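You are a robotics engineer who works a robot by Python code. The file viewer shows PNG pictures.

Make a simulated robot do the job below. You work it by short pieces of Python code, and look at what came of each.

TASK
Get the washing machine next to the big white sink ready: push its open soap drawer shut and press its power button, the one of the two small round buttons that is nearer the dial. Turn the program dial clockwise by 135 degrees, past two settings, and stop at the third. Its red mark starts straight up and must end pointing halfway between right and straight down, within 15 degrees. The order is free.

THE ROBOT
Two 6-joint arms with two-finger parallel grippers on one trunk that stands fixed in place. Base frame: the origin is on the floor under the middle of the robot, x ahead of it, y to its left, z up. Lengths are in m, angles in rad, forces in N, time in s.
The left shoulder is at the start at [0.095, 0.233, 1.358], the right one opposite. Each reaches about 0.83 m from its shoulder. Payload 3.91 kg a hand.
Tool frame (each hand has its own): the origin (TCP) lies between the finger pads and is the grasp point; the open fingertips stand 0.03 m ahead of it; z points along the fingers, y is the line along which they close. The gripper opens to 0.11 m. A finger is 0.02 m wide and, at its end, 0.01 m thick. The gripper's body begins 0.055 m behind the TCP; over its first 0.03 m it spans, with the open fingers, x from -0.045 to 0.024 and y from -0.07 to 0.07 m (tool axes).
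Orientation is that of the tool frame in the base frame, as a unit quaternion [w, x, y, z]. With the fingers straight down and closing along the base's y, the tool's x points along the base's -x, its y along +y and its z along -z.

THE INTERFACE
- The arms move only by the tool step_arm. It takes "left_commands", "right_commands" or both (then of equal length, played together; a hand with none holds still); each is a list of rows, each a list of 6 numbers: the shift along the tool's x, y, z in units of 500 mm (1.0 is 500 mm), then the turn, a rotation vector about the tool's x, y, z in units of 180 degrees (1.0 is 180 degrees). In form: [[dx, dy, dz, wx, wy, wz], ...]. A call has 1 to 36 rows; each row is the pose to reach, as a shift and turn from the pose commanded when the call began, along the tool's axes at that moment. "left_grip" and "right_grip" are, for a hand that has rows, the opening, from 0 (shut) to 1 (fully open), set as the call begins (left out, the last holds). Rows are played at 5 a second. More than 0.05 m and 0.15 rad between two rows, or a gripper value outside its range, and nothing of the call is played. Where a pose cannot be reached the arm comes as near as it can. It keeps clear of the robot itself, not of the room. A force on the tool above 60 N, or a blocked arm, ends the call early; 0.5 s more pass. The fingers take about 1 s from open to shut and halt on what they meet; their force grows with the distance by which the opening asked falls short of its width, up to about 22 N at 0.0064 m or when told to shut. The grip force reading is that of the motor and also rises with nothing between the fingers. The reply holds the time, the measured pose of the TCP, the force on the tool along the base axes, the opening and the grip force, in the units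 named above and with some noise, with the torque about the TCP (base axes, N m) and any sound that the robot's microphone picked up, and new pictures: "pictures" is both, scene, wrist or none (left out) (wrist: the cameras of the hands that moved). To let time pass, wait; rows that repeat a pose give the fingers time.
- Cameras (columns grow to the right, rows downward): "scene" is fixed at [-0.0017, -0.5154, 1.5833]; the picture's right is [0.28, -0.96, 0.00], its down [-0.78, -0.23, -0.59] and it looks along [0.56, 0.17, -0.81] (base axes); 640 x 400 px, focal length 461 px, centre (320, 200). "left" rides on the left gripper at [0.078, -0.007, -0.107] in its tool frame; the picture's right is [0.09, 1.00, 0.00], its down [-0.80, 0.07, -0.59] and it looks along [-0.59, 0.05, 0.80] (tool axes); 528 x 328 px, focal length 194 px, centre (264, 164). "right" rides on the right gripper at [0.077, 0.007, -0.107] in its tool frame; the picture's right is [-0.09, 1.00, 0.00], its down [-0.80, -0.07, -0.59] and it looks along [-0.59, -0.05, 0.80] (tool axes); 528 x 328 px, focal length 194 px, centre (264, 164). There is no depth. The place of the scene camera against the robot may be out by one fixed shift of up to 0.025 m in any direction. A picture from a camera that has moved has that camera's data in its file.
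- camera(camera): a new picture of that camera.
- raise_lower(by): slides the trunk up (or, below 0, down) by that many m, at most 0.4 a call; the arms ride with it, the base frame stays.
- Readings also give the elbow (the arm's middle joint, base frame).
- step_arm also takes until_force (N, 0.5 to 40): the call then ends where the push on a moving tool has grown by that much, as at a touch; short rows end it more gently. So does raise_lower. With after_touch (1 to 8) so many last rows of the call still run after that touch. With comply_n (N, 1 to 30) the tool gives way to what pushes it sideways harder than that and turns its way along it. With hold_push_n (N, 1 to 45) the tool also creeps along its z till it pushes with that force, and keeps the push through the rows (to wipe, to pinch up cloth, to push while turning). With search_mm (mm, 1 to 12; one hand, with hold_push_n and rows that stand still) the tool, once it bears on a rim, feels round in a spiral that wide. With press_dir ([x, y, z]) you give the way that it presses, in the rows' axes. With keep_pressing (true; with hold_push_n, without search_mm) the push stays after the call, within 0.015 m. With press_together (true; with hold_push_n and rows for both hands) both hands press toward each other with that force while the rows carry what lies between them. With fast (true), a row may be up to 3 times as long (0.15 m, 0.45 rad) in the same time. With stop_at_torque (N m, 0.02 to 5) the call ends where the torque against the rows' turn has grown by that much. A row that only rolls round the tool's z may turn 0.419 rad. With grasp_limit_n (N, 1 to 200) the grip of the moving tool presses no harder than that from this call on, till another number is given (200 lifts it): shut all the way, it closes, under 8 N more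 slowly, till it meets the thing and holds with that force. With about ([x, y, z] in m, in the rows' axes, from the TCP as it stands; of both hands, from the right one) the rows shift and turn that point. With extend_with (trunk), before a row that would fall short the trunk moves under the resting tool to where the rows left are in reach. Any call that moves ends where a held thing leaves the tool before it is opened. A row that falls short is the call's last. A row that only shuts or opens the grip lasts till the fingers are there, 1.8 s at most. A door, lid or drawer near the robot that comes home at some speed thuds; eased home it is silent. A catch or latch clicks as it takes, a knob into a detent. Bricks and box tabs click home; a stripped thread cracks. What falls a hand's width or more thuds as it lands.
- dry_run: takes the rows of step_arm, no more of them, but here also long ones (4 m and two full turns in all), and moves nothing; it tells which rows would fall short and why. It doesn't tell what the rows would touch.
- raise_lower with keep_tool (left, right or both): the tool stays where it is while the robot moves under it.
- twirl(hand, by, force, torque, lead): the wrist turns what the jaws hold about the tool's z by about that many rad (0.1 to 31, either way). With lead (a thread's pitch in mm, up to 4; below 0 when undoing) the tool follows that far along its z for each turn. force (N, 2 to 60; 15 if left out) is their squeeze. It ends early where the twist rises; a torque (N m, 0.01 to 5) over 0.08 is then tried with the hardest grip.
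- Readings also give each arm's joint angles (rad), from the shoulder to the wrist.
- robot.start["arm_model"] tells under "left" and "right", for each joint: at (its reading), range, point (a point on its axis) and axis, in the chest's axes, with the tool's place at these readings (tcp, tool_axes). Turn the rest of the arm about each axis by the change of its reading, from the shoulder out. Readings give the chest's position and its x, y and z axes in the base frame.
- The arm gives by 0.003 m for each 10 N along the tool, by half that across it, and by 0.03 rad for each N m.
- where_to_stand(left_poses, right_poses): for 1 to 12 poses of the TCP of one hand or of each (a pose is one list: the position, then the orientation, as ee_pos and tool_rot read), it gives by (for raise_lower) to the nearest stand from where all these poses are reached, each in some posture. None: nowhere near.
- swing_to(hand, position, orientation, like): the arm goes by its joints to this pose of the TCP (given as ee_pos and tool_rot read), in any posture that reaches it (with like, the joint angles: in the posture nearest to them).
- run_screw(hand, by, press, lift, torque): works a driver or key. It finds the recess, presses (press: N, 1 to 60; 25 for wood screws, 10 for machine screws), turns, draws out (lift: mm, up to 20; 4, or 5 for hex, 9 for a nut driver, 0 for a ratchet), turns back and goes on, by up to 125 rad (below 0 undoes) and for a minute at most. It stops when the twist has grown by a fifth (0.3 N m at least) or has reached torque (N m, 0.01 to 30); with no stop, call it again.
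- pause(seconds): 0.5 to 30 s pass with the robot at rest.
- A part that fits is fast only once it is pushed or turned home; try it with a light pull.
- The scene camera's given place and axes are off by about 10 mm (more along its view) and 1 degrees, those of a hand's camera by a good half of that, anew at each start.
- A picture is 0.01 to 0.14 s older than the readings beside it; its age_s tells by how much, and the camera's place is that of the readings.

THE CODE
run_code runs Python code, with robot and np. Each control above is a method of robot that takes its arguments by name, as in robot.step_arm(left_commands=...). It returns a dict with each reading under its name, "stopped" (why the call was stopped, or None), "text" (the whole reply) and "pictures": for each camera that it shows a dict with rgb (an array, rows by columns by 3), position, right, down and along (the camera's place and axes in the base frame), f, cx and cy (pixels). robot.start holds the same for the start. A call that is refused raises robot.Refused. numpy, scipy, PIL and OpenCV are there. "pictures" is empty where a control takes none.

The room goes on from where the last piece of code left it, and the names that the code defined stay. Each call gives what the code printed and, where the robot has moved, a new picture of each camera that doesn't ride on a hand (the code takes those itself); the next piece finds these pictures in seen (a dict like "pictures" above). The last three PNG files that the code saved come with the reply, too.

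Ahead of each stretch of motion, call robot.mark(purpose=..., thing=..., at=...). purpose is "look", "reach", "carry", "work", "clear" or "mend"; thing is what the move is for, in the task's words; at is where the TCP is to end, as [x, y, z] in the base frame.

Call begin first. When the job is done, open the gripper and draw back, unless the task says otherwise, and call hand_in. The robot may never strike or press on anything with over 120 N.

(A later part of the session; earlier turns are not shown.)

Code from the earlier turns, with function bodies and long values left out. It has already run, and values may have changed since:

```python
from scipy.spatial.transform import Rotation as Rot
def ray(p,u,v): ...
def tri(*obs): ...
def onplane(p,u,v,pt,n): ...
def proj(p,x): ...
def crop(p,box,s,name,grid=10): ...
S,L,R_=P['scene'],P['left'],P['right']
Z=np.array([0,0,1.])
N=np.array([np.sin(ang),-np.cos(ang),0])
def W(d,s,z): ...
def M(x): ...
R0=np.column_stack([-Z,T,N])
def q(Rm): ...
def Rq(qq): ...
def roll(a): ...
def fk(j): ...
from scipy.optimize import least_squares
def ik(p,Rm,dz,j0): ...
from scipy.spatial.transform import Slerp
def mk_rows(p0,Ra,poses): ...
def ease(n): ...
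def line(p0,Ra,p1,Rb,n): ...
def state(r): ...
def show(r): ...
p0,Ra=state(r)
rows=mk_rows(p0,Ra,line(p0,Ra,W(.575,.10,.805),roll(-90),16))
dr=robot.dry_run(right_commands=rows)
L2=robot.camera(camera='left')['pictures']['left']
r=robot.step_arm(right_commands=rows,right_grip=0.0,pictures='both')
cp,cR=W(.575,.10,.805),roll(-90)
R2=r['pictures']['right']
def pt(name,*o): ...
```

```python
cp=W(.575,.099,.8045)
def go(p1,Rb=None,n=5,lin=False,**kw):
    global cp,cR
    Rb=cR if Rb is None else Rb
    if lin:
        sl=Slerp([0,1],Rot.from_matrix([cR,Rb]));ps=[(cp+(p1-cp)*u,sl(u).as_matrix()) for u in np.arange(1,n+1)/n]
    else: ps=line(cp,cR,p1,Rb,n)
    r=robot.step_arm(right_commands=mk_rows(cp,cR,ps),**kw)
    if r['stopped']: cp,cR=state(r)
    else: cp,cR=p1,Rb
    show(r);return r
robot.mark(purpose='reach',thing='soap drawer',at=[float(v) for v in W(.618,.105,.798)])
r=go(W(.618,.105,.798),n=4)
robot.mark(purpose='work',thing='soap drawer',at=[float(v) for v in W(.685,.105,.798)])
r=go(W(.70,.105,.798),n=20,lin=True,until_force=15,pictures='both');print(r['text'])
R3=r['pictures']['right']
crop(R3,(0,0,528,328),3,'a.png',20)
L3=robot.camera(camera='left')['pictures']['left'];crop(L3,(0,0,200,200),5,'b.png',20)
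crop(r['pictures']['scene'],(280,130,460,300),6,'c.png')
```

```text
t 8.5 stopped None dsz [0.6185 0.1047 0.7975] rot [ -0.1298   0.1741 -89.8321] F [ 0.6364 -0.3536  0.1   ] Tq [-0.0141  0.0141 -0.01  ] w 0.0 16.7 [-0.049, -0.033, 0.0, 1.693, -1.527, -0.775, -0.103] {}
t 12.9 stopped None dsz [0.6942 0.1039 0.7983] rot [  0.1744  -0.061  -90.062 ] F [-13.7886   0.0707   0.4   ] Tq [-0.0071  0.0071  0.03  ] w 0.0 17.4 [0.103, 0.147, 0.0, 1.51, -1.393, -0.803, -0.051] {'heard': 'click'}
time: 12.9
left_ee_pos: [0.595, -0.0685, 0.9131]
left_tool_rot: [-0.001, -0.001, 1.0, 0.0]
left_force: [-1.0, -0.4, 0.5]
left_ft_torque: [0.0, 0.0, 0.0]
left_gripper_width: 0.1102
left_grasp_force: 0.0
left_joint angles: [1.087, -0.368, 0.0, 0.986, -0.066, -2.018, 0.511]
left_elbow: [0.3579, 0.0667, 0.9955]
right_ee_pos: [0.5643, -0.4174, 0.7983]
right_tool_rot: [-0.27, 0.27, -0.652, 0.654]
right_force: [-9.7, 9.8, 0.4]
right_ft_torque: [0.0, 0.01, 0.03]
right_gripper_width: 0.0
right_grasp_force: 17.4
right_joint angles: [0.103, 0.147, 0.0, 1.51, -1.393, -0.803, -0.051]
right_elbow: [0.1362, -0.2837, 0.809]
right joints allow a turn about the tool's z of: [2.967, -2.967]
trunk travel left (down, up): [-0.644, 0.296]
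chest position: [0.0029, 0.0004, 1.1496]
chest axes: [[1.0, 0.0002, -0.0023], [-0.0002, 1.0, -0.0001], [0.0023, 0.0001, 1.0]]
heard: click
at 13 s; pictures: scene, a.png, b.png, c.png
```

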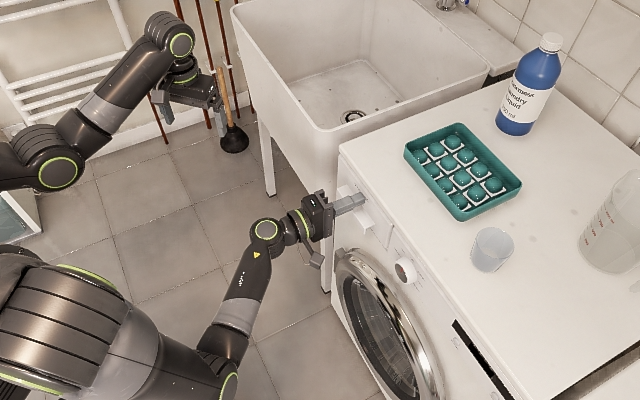

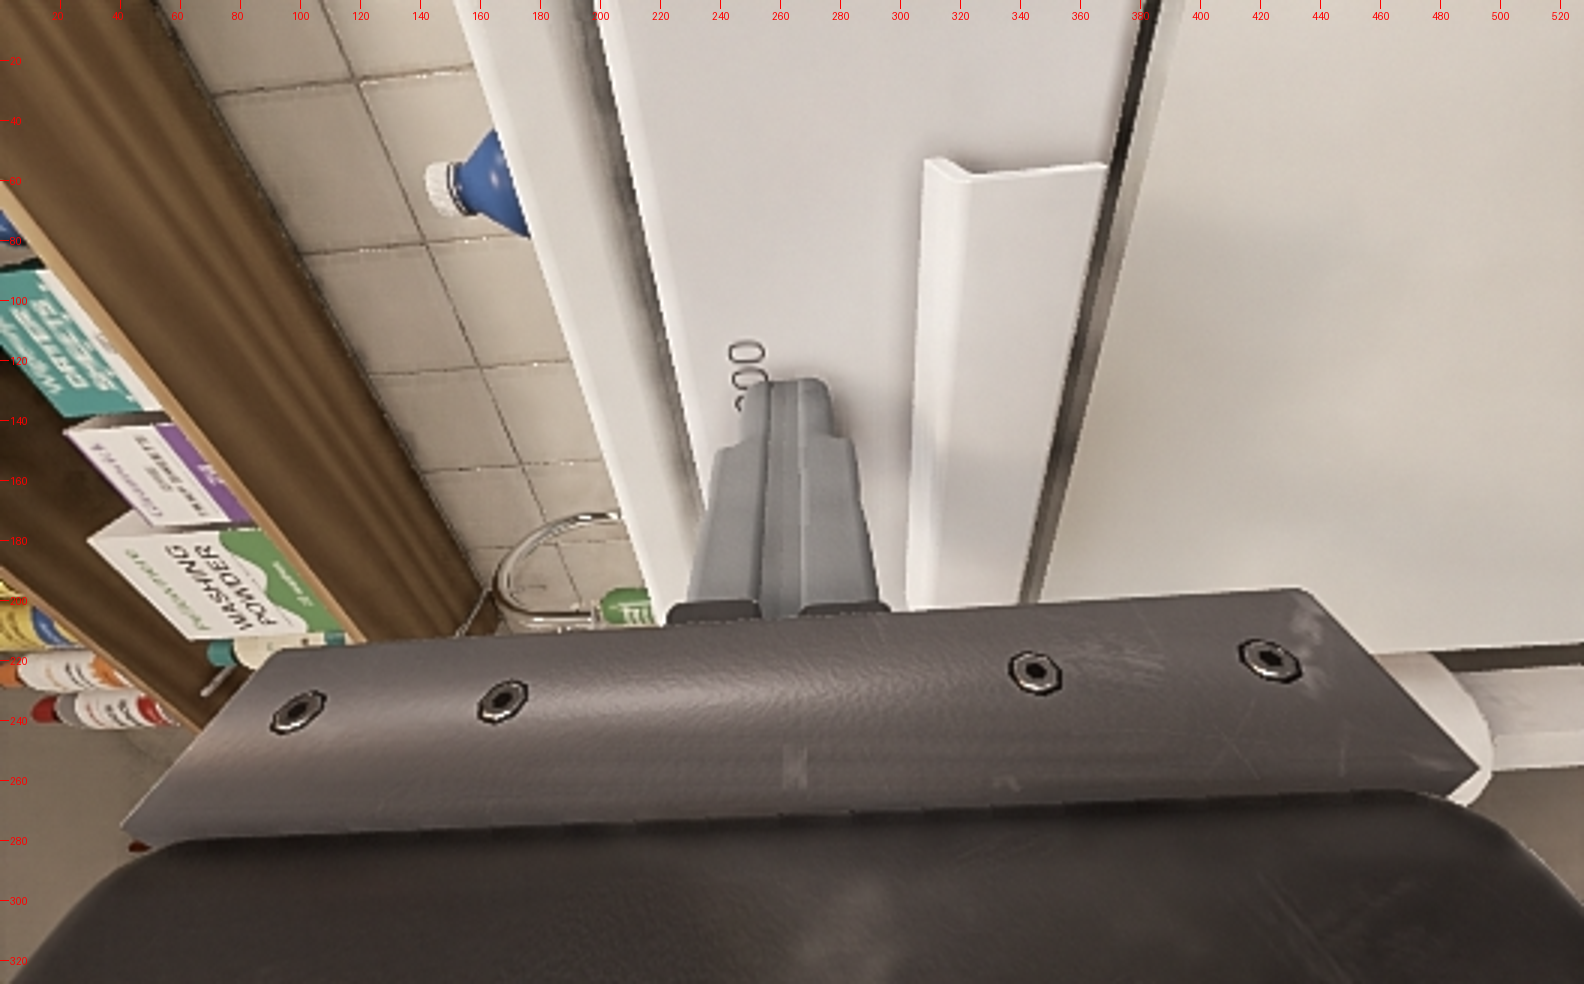

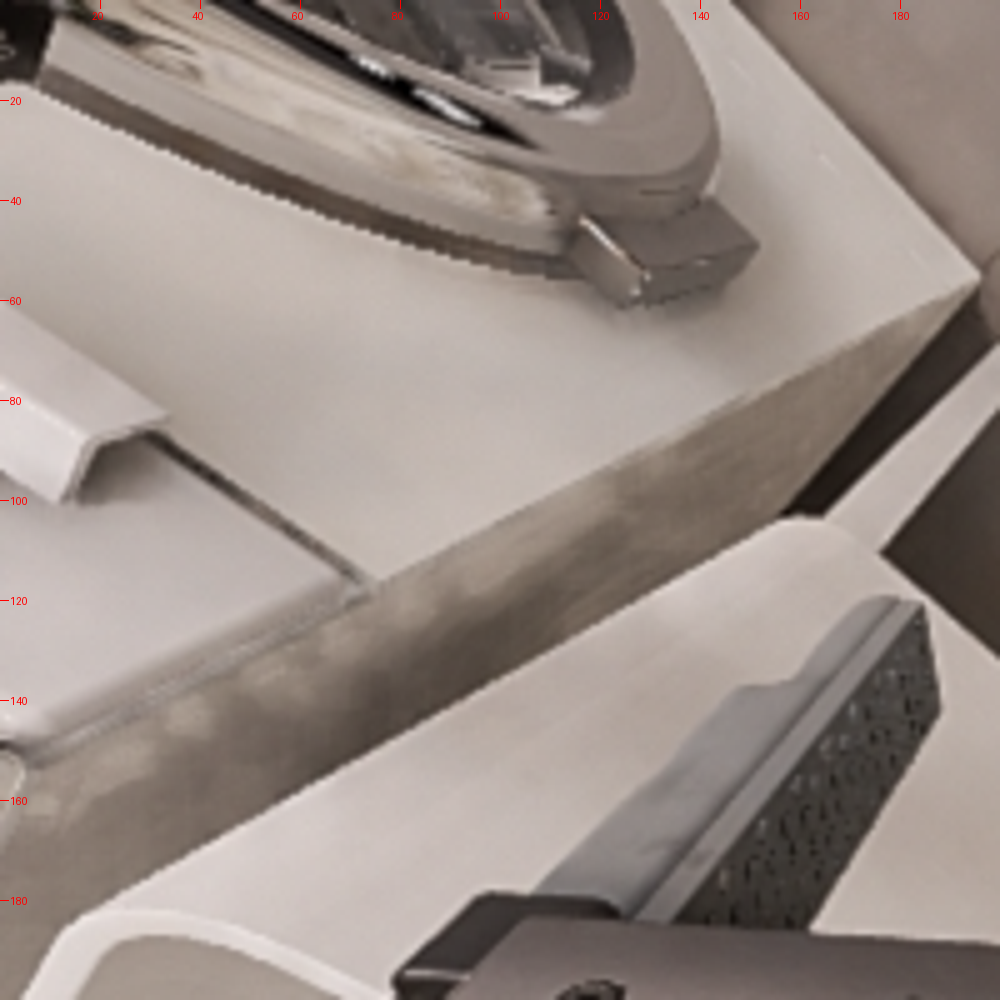

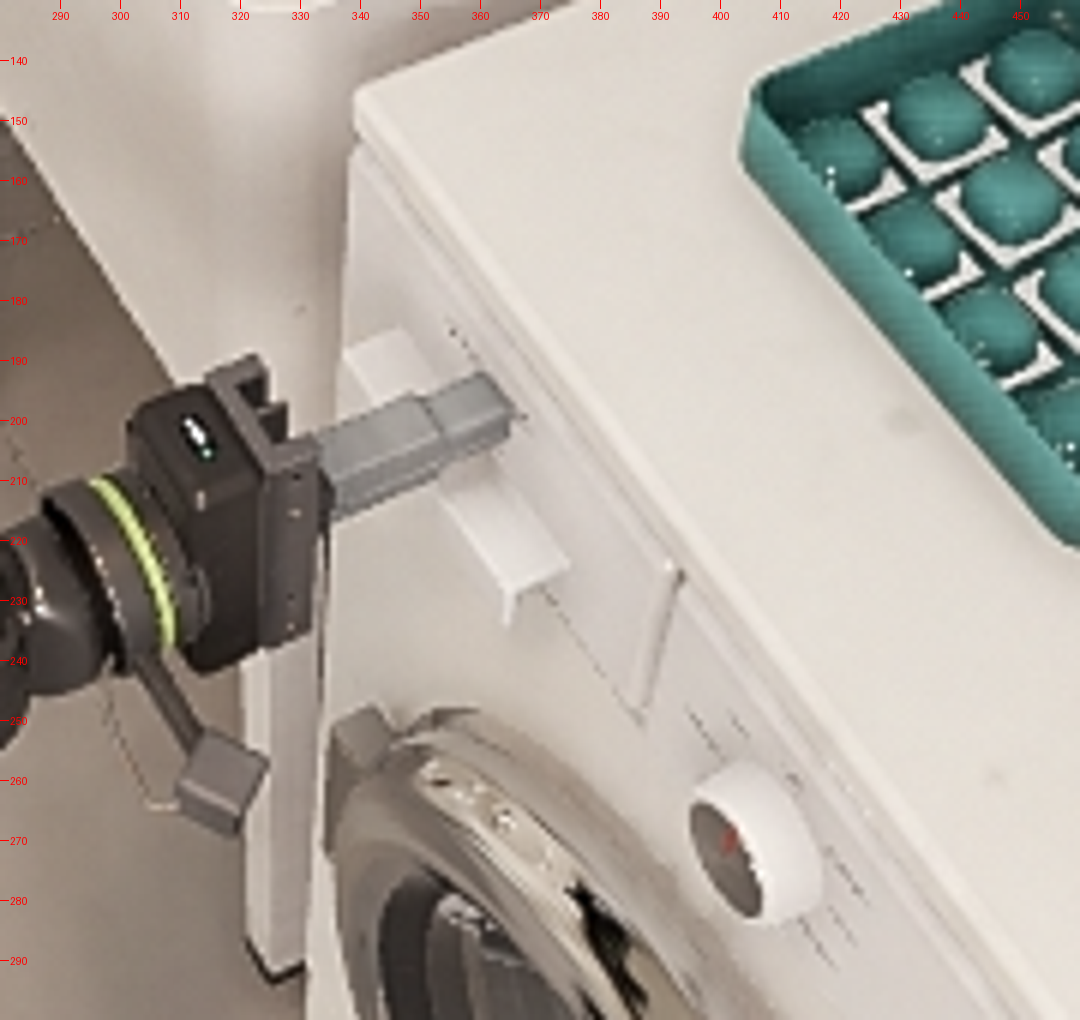

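```python
robot.mark(purpose='clear',thing='soap drawer',at=[float(v) for v in W(.65,.095,.798)])
ps=[(W(.692,.105,.798),cR),(W(.675,.105,.798),cR),(W(.658,.101,.798),cR),(W(.65,.095,.798),cR)]
r=robot.step_arm(right_commands=mk_rows(cp,cR,ps));show(r);cp=ps[-1][0]
robot.mark(purpose='reach',thing='program dial',at=[float(v) for v in W(.64,-.081,.781)])
r=go(W(.64,-.081,.781),n=8,right_grip=0.72,pictures='both')
R4=r['pictures']['right'];S4=r['pictures']['scene']
crop(R4,(0,0,528,328),3,'a.png',20)
crop(R4,(200,40,340,170),8,'b.png',10)
crop(S4,(320,200,460,330),7,'c.png')
```

```text
t 14.1 stopped None dsz [0.6498 0.0945 0.7976] rot [  0.2574  -0.0954 -90.0929] F [0.7071 0.     0.    ] Tq [-0.0354 -0.0212 -0.01  ] w 0.0 17.2 [-0.005, 0.063, 0.0, 1.644, -1.45, -0.792, -0.089] {}
t 16.2 stopped None dsz [ 0.6383 -0.0824  0.7797] rot [  0.1742  -0.1299 -90.1678] F [ 0.5657 -0.8485 -0.2   ] Tq [-0.      0.0141  0.02  ] w 0.0793 0.0 [-0.356, 0.394, 0.0, 1.791, -1.335, -0.792, 0.209] {}
at 16 s; pictures: scene, a.png, b.png, c.png
```

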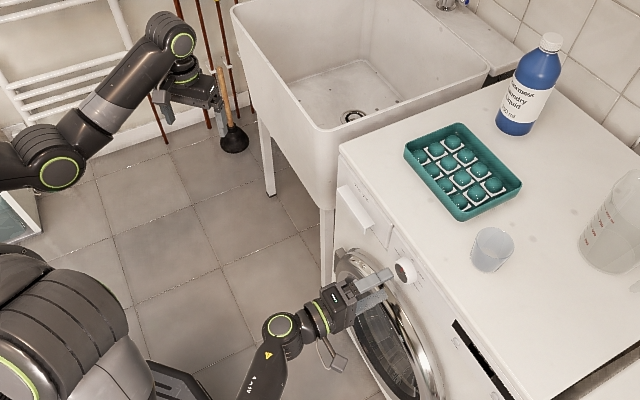

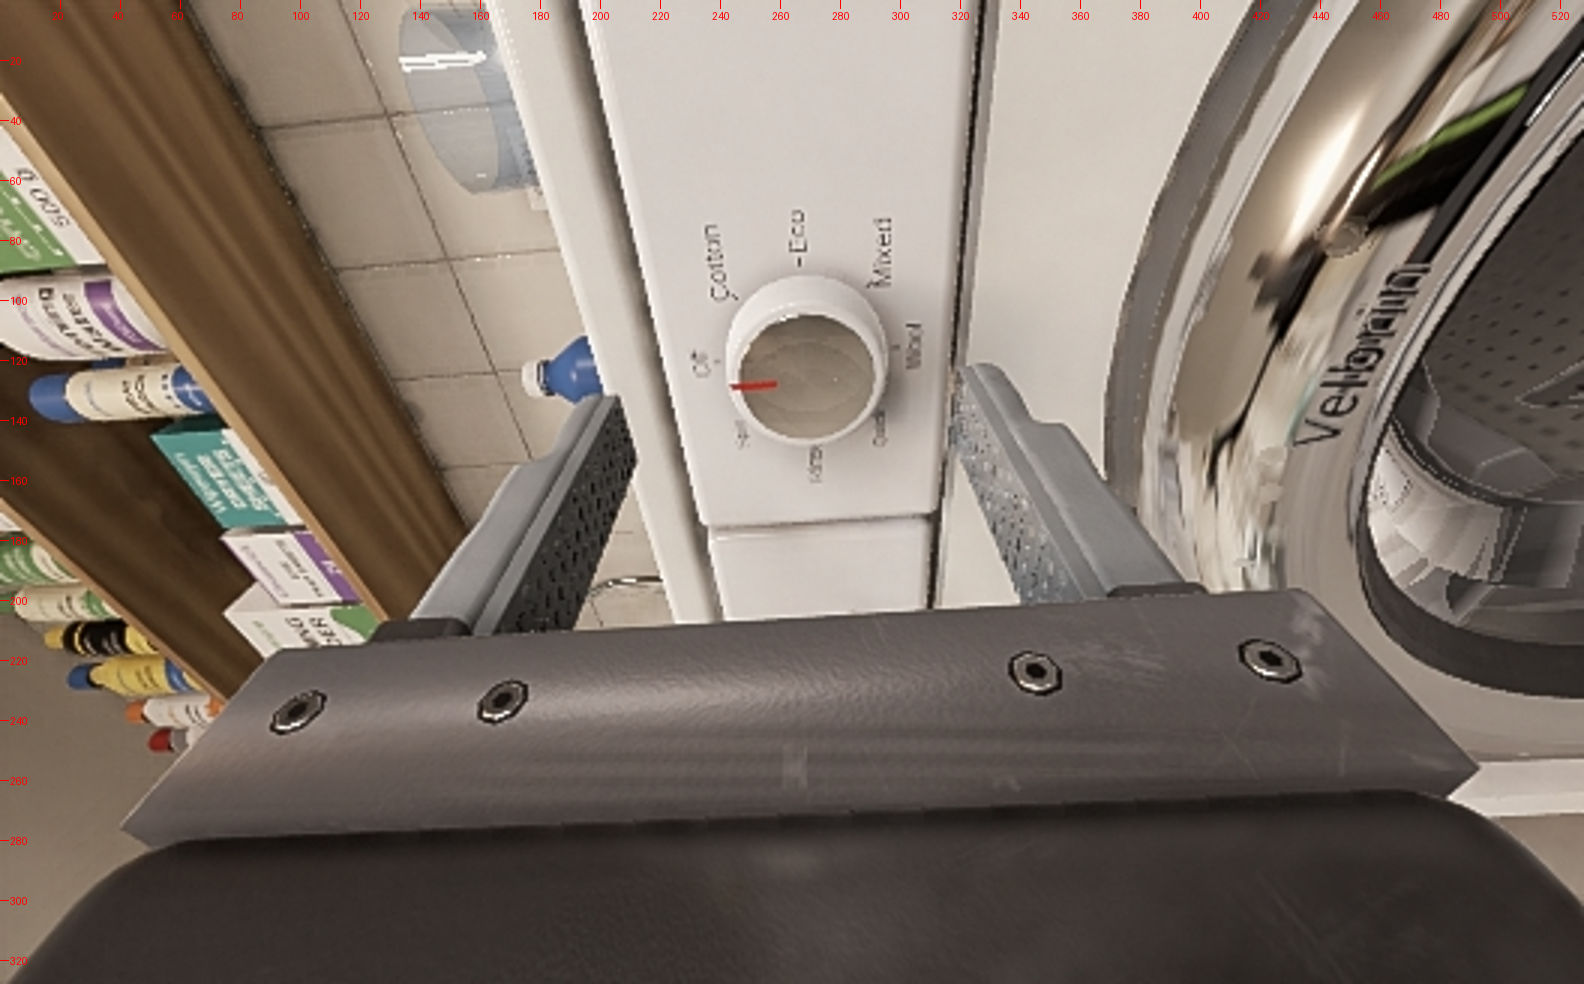

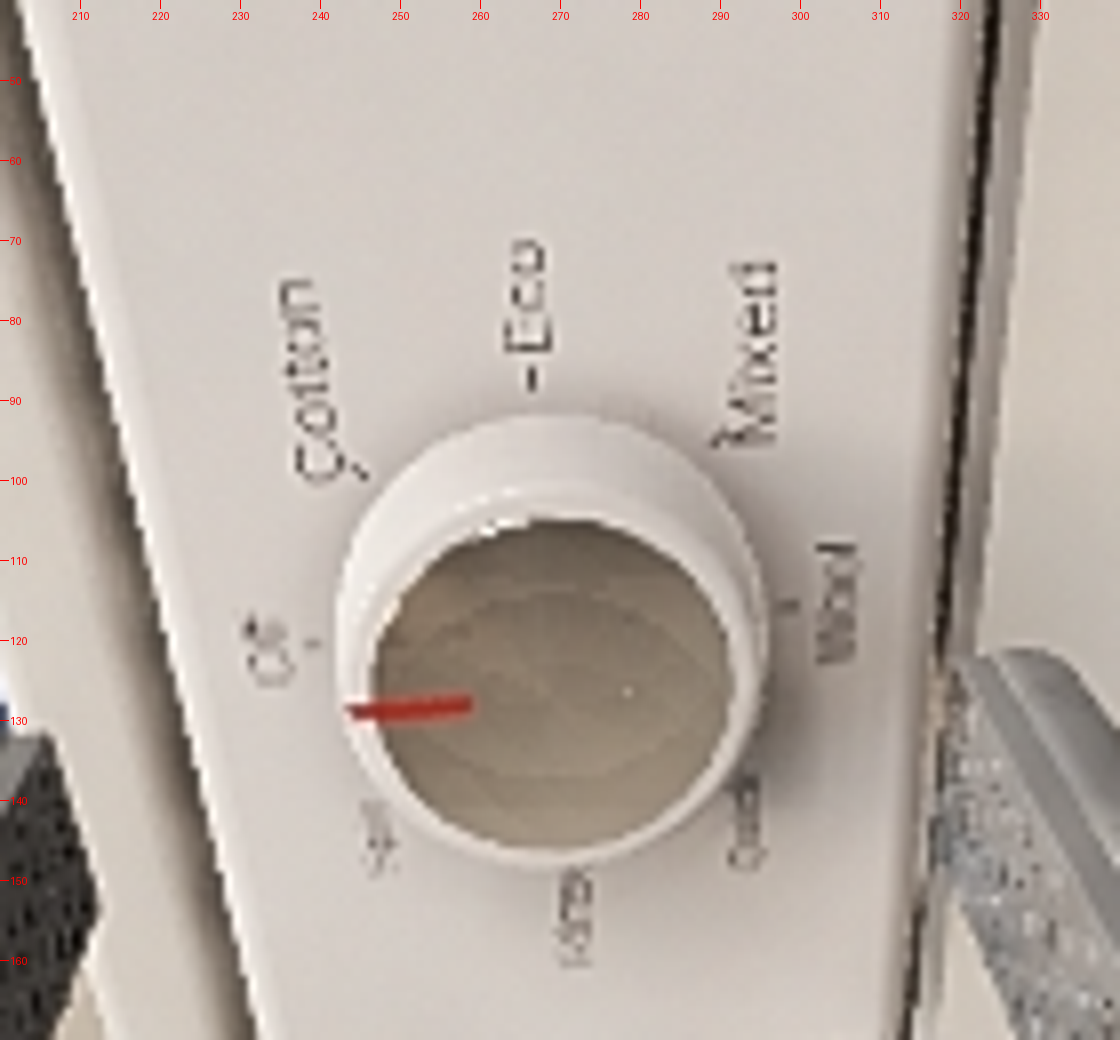

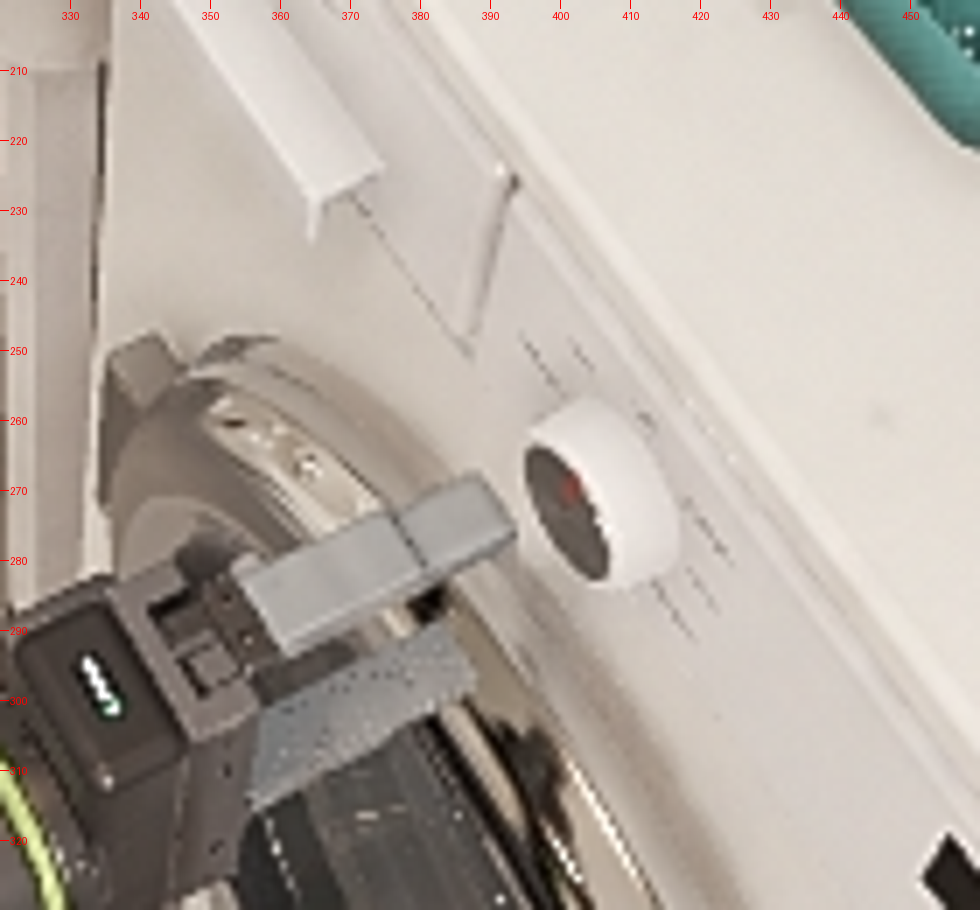

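```python
p,Rm=state(r);w=r['right_gripper_width']
for sx in(1,-1):
    for sy in(-1,1): print(sx,sy,proj(R4,p+Rm@np.array([.01*sx,sy*w/2,.03])),proj(S4,p+Rm@np.array([.01*sx,sy*w/2,.03])))
for d in(.718,.724):
    for nm,uv in dict(off=(239,120.5),wool=(298.7,115.7),eco=(266.5,87.3),cotton=(245,99),mixed=(290,95.3),base=(267,91.5)).items(): print(d,nm,M(onplane(R4,*uv,W(d,0,0),N)))
pt('face',(R4,269,127.3),(S4,401,273.3))
for d in(.692,.696,.70): print([M(onplane(R4,*uv,W(d,0,0),N)) for uv in[(268,104.7),(270,146.3),(246.5,129),(291.7,125.5)]])
pt('panel corner',(R4,311.5,170.5),(R_,203,179),(S4,387.5,251.5))
pt('off',(R4,233.5,121.5),(S4,412.3,260))
pt('eco',(R4,266,77),(S4,420.3,284.3))
for uv in [(196,0),(235,174),(324,0),(311.5,170)]: print(M(onplane(R4,*uv,W(.722,0,0),N)))
for uv in [(201,0),(234,165),(381,0),(340.5,198)]: print(M(onplane(R3,*uv,W(.724,0,0),N)))
```

```text
1 -1 [212.006  134.9171] [394.7449 274.6106]
1 1 [314.1267 126.6146] [389.6486 293.0157]
-1 -1 [217.8954 155.9453] [388.6867 266.0642]
-1 1 [312.5849 148.8263] [384.0703 284.8576]
0.718 off [ 0.718  -0.081   0.8054]
0.718 wool [ 0.718  -0.081   0.7448]
0.718 eco [ 0.718  -0.1111  0.7748]
0.718 cotton [ 0.718  -0.1022  0.7961]
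0.718 mixed [ 0.718  -0.102   0.7533]
0.718 base [ 0.718  -0.1073  0.7746]
0.724 off [ 0.724  -0.0784  0.8065]
0.724 wool [ 0.724  -0.0784  0.7439]
0.724 eco [ 0.724  -0.1095  0.7749]
0.724 cotton [ 0.724  -0.1003  0.7969]
0.724 mixed [ 0.724  -0.1001  0.7527]
0.724 base [ 0.724  -0.1056  0.7747]
face [ 0.6983 -0.0801  0.7751] [0.0003 0.0003]
[array([ 0.692 , -0.104 ,  0.7743]), array([ 0.692 , -0.0635,  0.7754]), array([ 0.692 , -0.0835,  0.7953]), array([ 0.692 , -0.0835,  0.7546])]
[array([ 0.696 , -0.1026,  0.7743]), array([ 0.696 , -0.0611,  0.7755]), array([ 0.696 , -0.0816,  0.7959]), array([ 0.696 , -0.0815,  0.7542])]
[array([ 0.7   , -0.1012,  0.7744]), array([ 0.7   , -0.0587,  0.7756]), array([ 0.7   , -0.0796,  0.7964]), array([ 0.7   , -0.0796,  0.7538])]
panel corner [ 0.7219 -0.0081  0.7285] [0.0021 0.0029 0.001 ]
off [ 0.718  -0.08    0.8112] [0.0004 0.0004]
eco [ 0.7176 -0.1184  0.7749] [0.0017 0.0017]
[ 0.722  -0.1773  0.8224]
[ 0.722  -0.0082  0.823 ]
[ 0.722  -0.1689  0.7271]
[ 0.722  -0.0066  0.727 ]
[0.724  0.0139 0.8242]
[0.724  0.125  0.8262]
[0.724  0.0222 0.7278]
[0.724  0.1747 0.727 ]
at 16 s; pictures: none, as the robot has not moved
```

```python
crop(R4,(180,110,230,170),14,'a.png',5);crop(R4,(300,105,350,165),14,'b.png',5)
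def adj(p,x):
    B=np.column_stack([p['right'],p['down'],p['along']]);B2=B@Rot.from_rotvec(x[3:6]).as_matrix()
    return dict(p,position=p['position']+B@x[:3],right=B2[:,0],down=B2[:,1],along=B2[:,2])
p4,Rm4=state(r)
p3,Rm3=np.array([0.5643,-0.4174,0.7983]),Rq([-0.27,0.27,-0.652,0.654]);p2,Rm2=np.array([0.4762,-0.3372,0.8043]),Rq([0.271,-0.27,0.655,-0.652])
known=[('r',R4,206.5,131.7,p4+Rm4@[.01,-w/2,.03]),('r',R4,318.5,122,p4+Rm4@[.01,w/2,.03]),('r',R4,212.5,153,p4+Rm4@[-.01,-w/2,.03]),('r',R4,316.5,144.5,p4+Rm4@[-.01,w/2,.03]),
('r',R3,262,126.5,p3+Rm3@[.01,0,.03]),('s',S,363.2,195.3,p3+Rm3@[0,-.008,.03]),('s',S,313.8,217.3,p2+Rm2@[0,-.008,.03]),('s',S,391,271.7,p4+Rm4@[0,-w/2-.008,.03]),('s',S,386,293.3,p4+Rm4@[0,w/2,.03])]
F={'face':[('r',R4,269,127.3),('s',S,401,273.3)],
'off':[('r',R4,233.5,121.5),('s',S,412.3,260)],
'eco':[('r',R4,266,77),('s',S,420.3,284.3),('r',R_,135,165.5)],
'pc':[('r',R4,311,170.5),('r',R_,203,179),('s',S,387.5,251.5)],
'dt':[('s',S,455.5,319),('r',R_,45,146)],'db':[('s',S,451.5,325.3),('r',R_,65,134.3)],
'btn':[('s',S,456,342),('r',R_,57.5,116)],
'lipRbf':[('r',R_,250.5,173.5),('r',R2,340.5,51),('s',S,339.5,246)],
'lipRtb':[('r',R_,243,189),('r',R2,302,50.5),('s',S,350.5,235.5)],
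'lipLbf':[('l',L,135.5,38),('l',L2,49,50),('r',R2,325,178)],
'lipRbf2':[('r',R3,368.7,54.7),('s',S,364.4,234.3)],
'lipRtb2':[('r',R3,308,52.5),('s',S,375,224)],
'dlb':[('l',L,149.5,64),('l',L2,84,89),('r',R2,325,189)],
'dlt':[('l',L,127.5,71.5),('l',L2,17,112),('s',S,314.5,163.5)],
'corner':[('s',S,339.5,145.5),('l',L,109,98)],
'cap':[('r',R2,166,58.5),('r',R3,142,63),('r',R4,174.5,125.5),('s',S,552.5,38.5)]}
names=list(F);X0=np.concatenate([tri(*[o[1:] for o in F[k]])[0] for k in names])
ix={'r':0,'s':6,'l':12}
sig=np.r_[[.004,.004,.008]+[.008]*3,[.012,.012,.018]+[.012]*3,[.004,.004,.008]+[.008]*3]
def res(x):
    e=list(x[:18]/sig)
    for c,p,u,v,X in known: e+=list(proj(adj(p,x[ix[c]:ix[c]+6]),X)-[u,v])
    for i,k in enumerate(names):
        for c,p,u,v in F[k]: e+=list(proj(adj(p,x[ix[c]:ix[c]+6]),x[18+3*i:21+3*i])-[u,v])
    return np.array(e)
sol=least_squares(res,np.r_[np.zeros(18),X0],loss='soft_l1',x_scale=.01);x=sol.x
print(x[:18].reshape(3,6),np.sqrt(np.mean(sol.fun**2)),np.abs(sol.fun).max())
for i,k in enumerate(names): print(k,M(x[18+3*i:21+3*i]))
xr,xs=x[:6],x[6:12]
A4=adj(R4,xr)
for d in(.72,.724):
    print([M(onplane(A4,*uv,W(d,0,0),N)) for uv in[(239,120.5),(298.7,115.7),(266.5,87.3),(267,91.5)]])
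for uv in [(196,0),(235,174),(324,0),(311.5,170)]: print(M(onplane(A4,*uv,W(.724,0,0),N)))
for uv in [(201,0),(234,165),(381,0),(340.5,198)]: print(M(onplane(adj(R3,xr),*uv,W(.724,0,0),N)))
```

```text
[[-0.0001  0.0004  0.0126 -0.0042  0.0034  0.0014]
 [ 0.0023 -0.0038  0.0028  0.0014 -0.0019 -0.0123]
 [ 0.0002  0.001   0.0132 -0.0075  0.0007 -0.0022]] 0.4960075646542991 1.6764538934457107
face [ 0.7043 -0.0737  0.7752]
off [ 0.7243 -0.0732  0.8106]
eco [ 0.7235 -0.1123  0.7747]
pc [ 0.7248 -0.003   0.7291]
dt [ 0.7253 -0.2044  0.8094]
db [ 0.7254 -0.2045  0.7786]
btn [ 0.7231 -0.2292  0.757 ]
lipRbf [0.6393 0.0515 0.7445]
lipRtb [0.6619 0.0516 0.7683]
lipLbf [0.6444 0.1769 0.7422]
lipRbf2 [0.6996 0.0506 0.7444]
lipRtb2 [0.7234 0.0506 0.7679]
dlb [0.6697 0.2191 0.7318]
dlt [0.6667 0.2178 0.8229]
corner [0.7302 0.2235 0.8386]
cap [1.0941 0.0892 1.0759]
[array([ 0.72  , -0.0757,  0.8042]), array([ 0.72  , -0.0757,  0.746 ]), array([ 0.72  , -0.1046,  0.7749]), array([ 0.72  , -0.101 ,  0.7747])]
[array([ 0.724 , -0.074 ,  0.8049]), array([ 0.724 , -0.0739,  0.7454]), array([ 0.724 , -0.1036,  0.7749]), array([ 0.724 , -0.0998,  0.7748])]
[ 0.724  -0.1679  0.8205]
[ 0.724  -0.0056  0.821 ]
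[ 0.724  -0.1601  0.7292]
[ 0.724  -0.0039  0.7288]
[0.724  0.0231 0.8221]
[0.724  0.1263 0.8239]
[0.724  0.0307 0.7327]
[0.724  0.173  0.7315]
at 16 s; pictures: a.png, b.png
```

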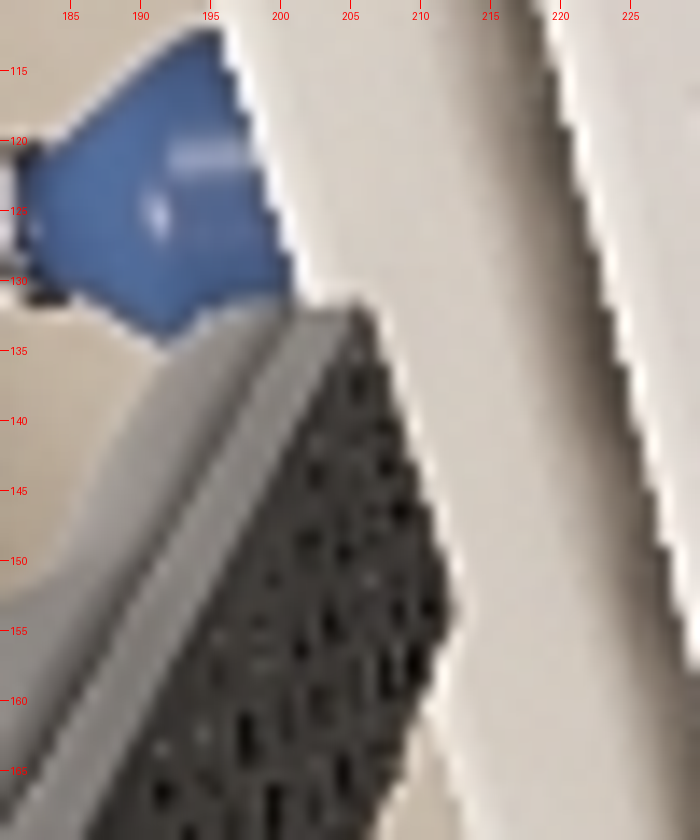

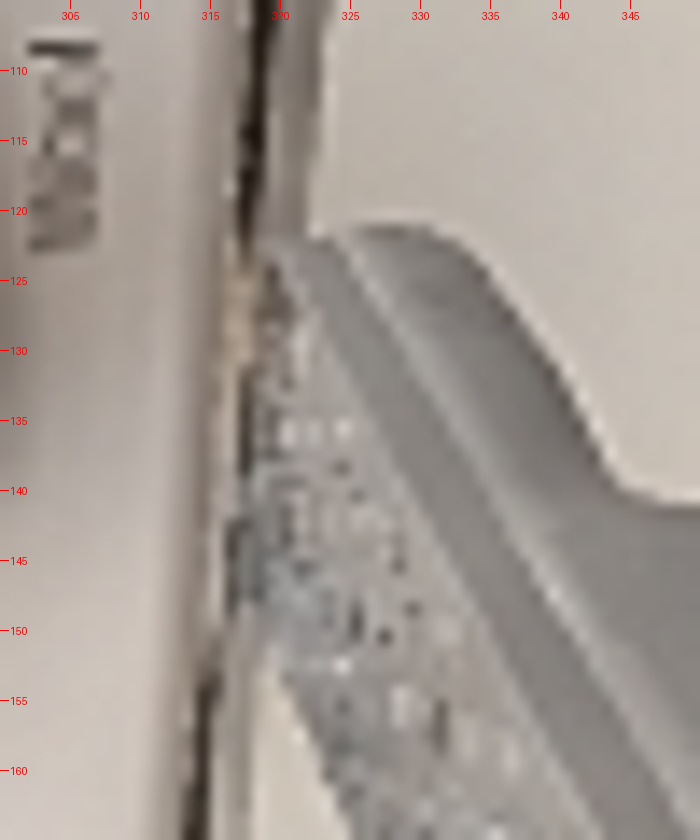

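```python
robot.mark(purpose='reach',thing='program dial',at=[float(v) for v in W(.6905,-.074,.775)])
r=go(W(.691,-.0732,.7758),n=6,pictures='both')
R5=r['pictures']['right'];p5,Rm5=state(r)
crop(R5,(180,60,350,200),7,'b.png',10)
crop(r['pictures']['scene'],(340,220,460,330),8,'c.png')
print(proj(adj(R5,xr),p5+Rm5@[0,0,.704-M(p5)[0]]))
```

```text
t 17.9 stopped None dsz [ 0.6901 -0.073   0.7736] rot [  0.1743  -0.2963 -90.1238] F [ 0.0707 -0.3536  0.3   ] Tq [-0.0283 -0.0141  0.03  ] w 0.0793 0.1 [-0.236, 0.457, 0.0, 1.644, -1.292, -0.775, 0.241] {}
[265.0792 150.8022]
at 18 s; pictures: scene, b.png, c.png
```

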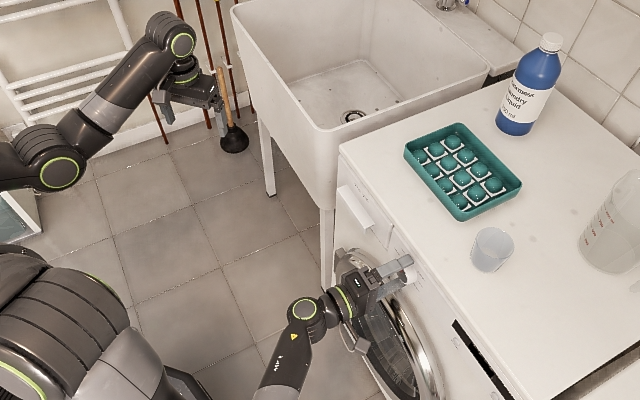

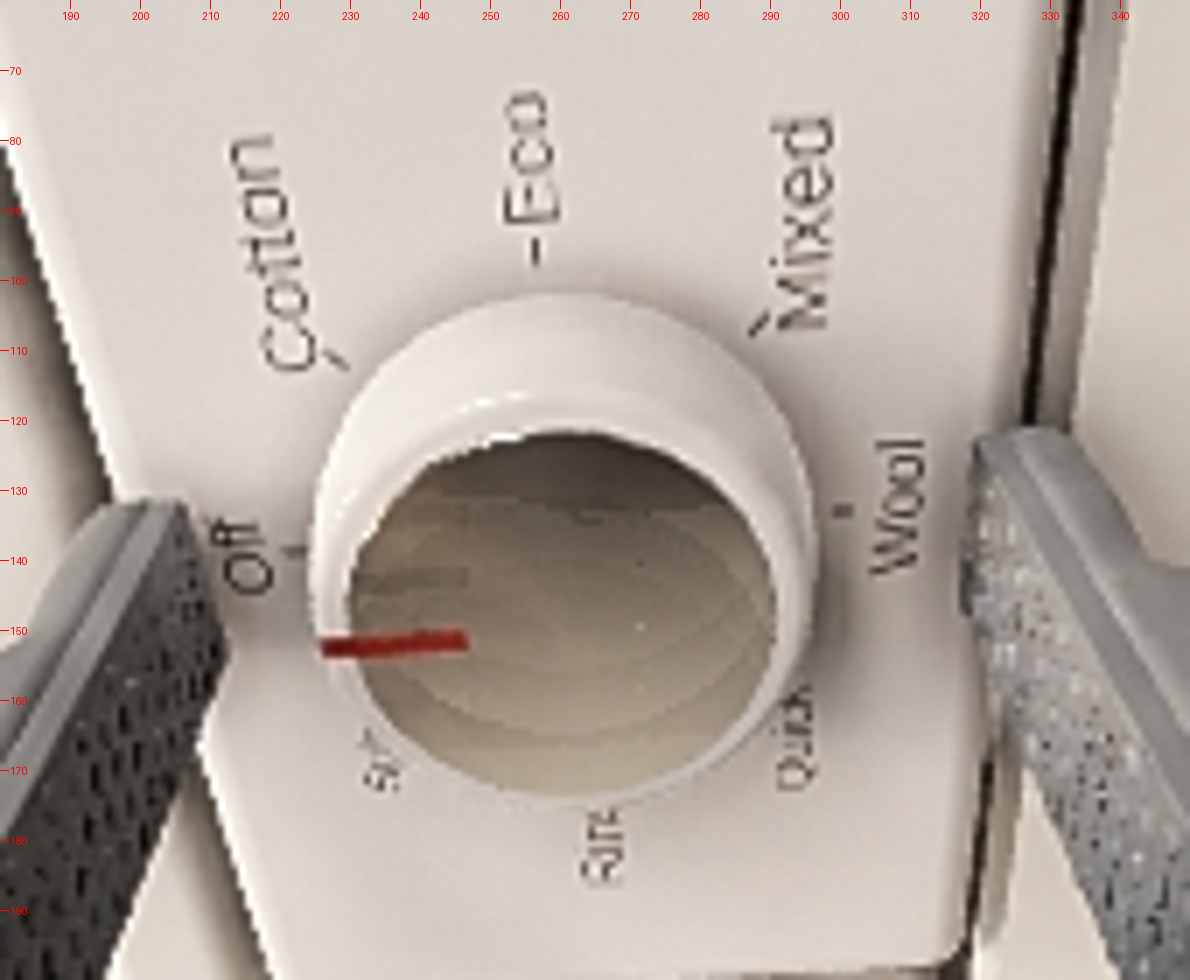

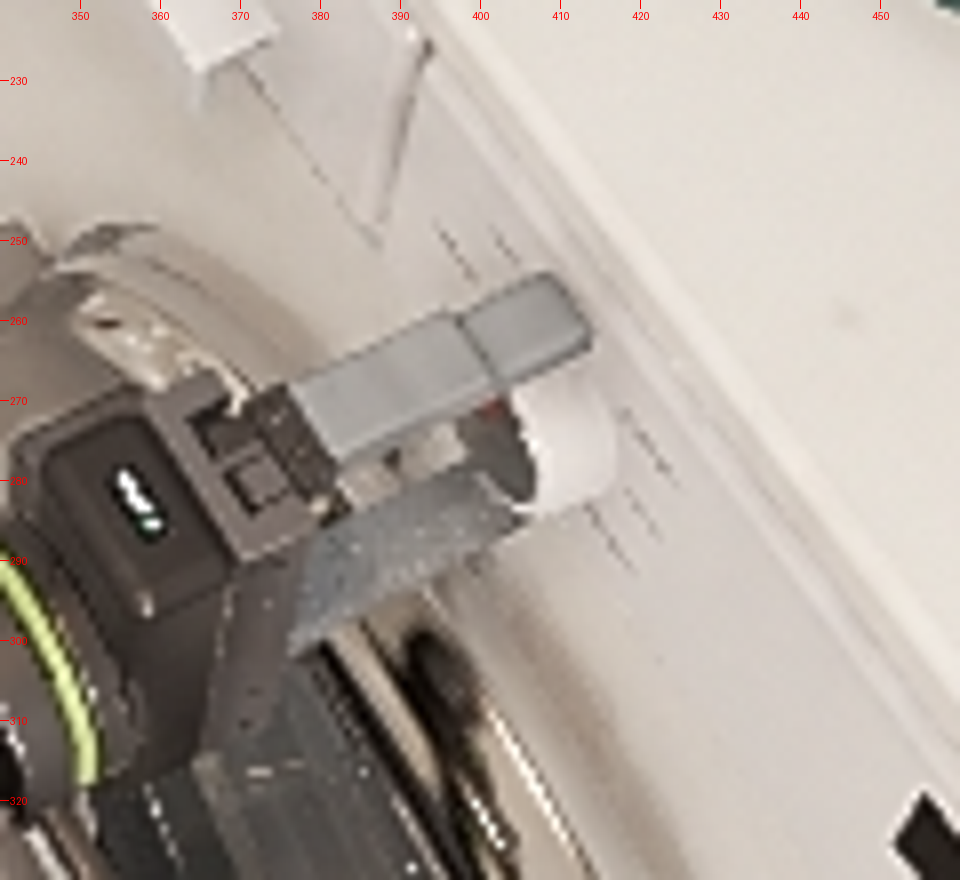

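```python
A5=adj(R5,xr)
print([M(onplane(A5,*uv,W(.724,0,0),N)) for uv in[(222.3,138.7),(300.3,133),(256.5,96)]],M(onplane(A5,260.4,150.2,W(.704,0,0),N)))
robot.mark(purpose='reach',thing='program dial',at=[float(v) for v in W(.6905,-.0735,.776)])
r=go(cp+Z*.0024,n=3,right_grip=0.0,pictures='wrist');print(r['text'])
crop(r['pictures']['right'],(180,60,350,200),7,'b.png',10)
rows=mk_rows(cp,cR,line(cp,cR,cp,roll(45),18));print(robot.dry_run(right_commands=rows)['text'])
```

```text
[array([ 0.724 , -0.0738,  0.8064]), array([ 0.724 , -0.0736,  0.7471]), array([ 0.724 , -0.1036,  0.7768])] [ 0.704  -0.0737  0.7768]
t 19.2 stopped None dsz [ 0.6898 -0.0738  0.7772] rot [  0.0222  -0.2617 -89.987 ] F [ 0.3536 -0.0707 -2.3   ] Tq [ 0.0071 -0.1061  0.06  ] w 0.0513 21.8 [-0.237, 0.461, 0.0, 1.653, -1.279, -0.775, 0.23] {}
time: 19.2
left_ee_pos: [0.5944, -0.0696, 0.9109]
left_tool_rot: [-0.001, -0.001, 1.0, 0.001]
left_force: [-0.2, 0.2, 0.0]
left_ft_torque: [0.01, 0.01, -0.02]
left_gripper_width: 0.1102
left_grasp_force: 0.2
left_joint angles: [1.086, -0.367, 0.0, 0.99, -0.066, -2.021, 0.511]
left_elbow: [0.3581, 0.066, 0.9982]
right_ee_pos: [0.4356, -0.5399, 0.7772]
right_tool_rot: [-0.272, 0.271, -0.652, 0.654]
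right_force: [0.2, -0.3, -2.3]
right_ft_torque: [-0.07, -0.08, 0.06]
right_gripper_width: 0.0513
right_grasp_force: 21.8
right_joint angles: [-0.237, 0.461, 0.0, 1.653, -1.279, -0.775, 0.23]
right_elbow: [0.0141, -0.3881, 0.8405]
right joints allow a turn about the tool's z of: [2.793, -3.142]
trunk travel left (down, up): [-0.644, 0.296]
chest position: [0.0037, -0.0032, 1.1497]
chest axes: [[1.0, -0.0001, -0.0032], [0.0001, 1.0, 0.0022], [0.0032, -0.0022, 1.0]]
every row is in reach
at 19 s; pictures: scene, b.png
```

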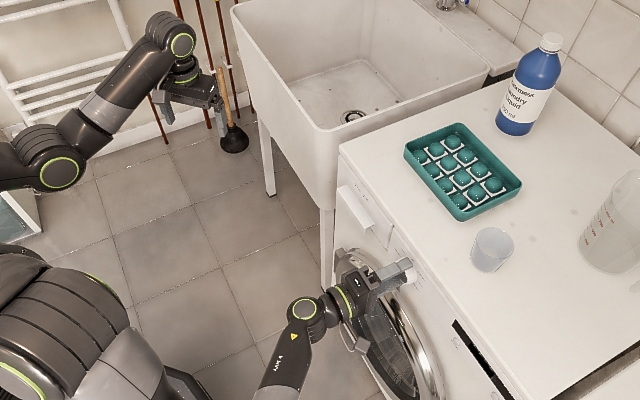

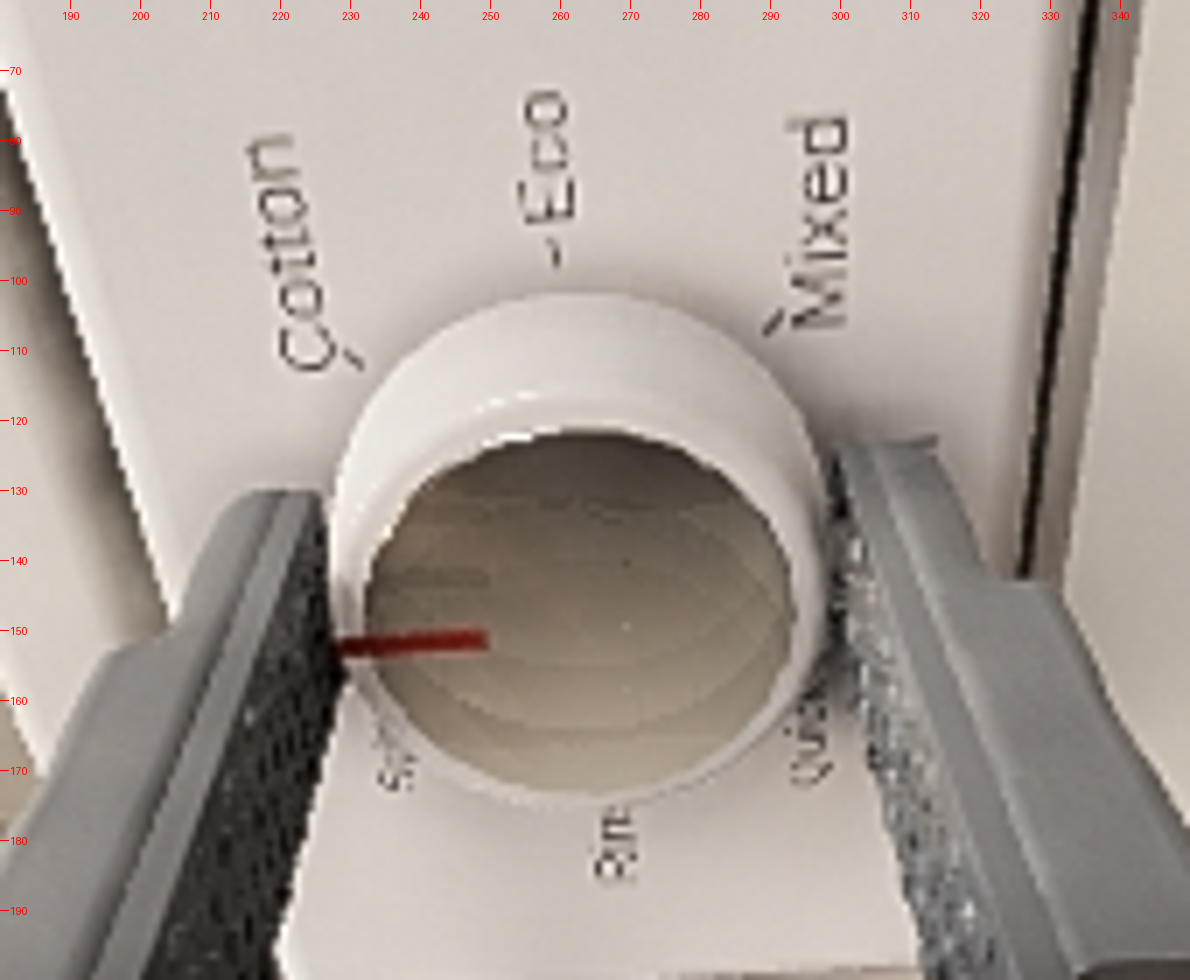

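```python
robot.mark(purpose='work',thing='program dial',at=[float(v) for v in W(.690,-.0738,.777)])
r=go(cp-Z*.0005,roll(45),n=18,stop_at_torque=1.0,pictures='both');print(r['text'])
R6=r['pictures']['right']
crop(R6,(180,60,350,200),7,'b.png',10);crop(R6,(0,0,528,328),3,'a.png',20)
def mark_angle(p):
    a=p['rgb'].astype(int);m=(a[...,0]>1.8*a[...,1])&(a[...,0]>1.8*a[...,2])&(a[...,0]>70)
    A=adj(p,xr);pts=np.array([M(onplane(A,u+.5,v+.5,W(.7035,0,0),N)) for v,u in zip(*np.nonzero(m))])[:,1:]-[-.0737,.7765]
    pts=pts[np.linalg.norm(pts,axis=1)<.03];c=pts.mean(0);e=np.linalg.svd(pts-c)[2][0];e*=np.sign(e@c)
    return len(pts),np.degrees(np.arctan2(-c[0],c[1])),np.degrees(np.arctan2(-e[0],e[1]))
print(mark_angle(R5),mark_angle(R6))
```

```text
t 23.2 stopped None dsz [ 0.6895 -0.0747  0.7766] rot [-0.0416  0.0269 45.2767] F [-1.6263 -2.8991 -2.1   ] Tq [-0.0141  0.0283  0.05  ] w 0.0512 22.1 [-0.239, 0.464, 0.0, 1.658, -1.271, -0.778, 2.585] {'heard': 'click, click, click'}
time: 23.2
left_ee_pos: [0.5948, -0.0696, 0.9109]
left_tool_rot: [-0.001, -0.001, 1.0, 0.001]
left_force: [-0.2, -1.0, 0.5]
left_ft_torque: [-0.02, 0.0, -0.02]
left_gripper_width: 0.1102
left_grasp_force: 0.1
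left_joint angles: [1.086, -0.365, 0.0, 0.99, -0.065, -2.019, 0.511]
left_elbow: [0.3581, 0.066, 0.9982]
right_ee_pos: [0.4347, -0.5404, 0.7766]
right_tool_rot: [0.707, 0.501, 0.499, 0.002]
right_force: [-3.2, -0.9, -2.1]
right_ft_torque: [0.01, 0.03, 0.05]
right_gripper_width: 0.0512
right_grasp_force: 22.1
right_joint angles: [-0.239, 0.464, 0.0, 1.658, -1.271, -0.778, 2.585]
right_elbow: [0.0128, -0.39, 0.8443]
right joints allow a turn about the tool's z of: [0.349, -5.585]
trunk travel left (down, up): [-0.644, 0.296]
chest position: [0.0033, -0.0035, 1.1495]
chest axes: [[1.0, 0.0, -0.0033], [0.0, 1.0, 0.0026], [0.0033, -0.0026, 1.0]]
heard: click, click, click
(59, np.float64(0.533844817558134), np.float64(0.024812405955862073)) (52, np.float64(128.27910387883446), np.float64(135.08424782520217))
at 23 s; pictures: scene, b.png, a.png
```

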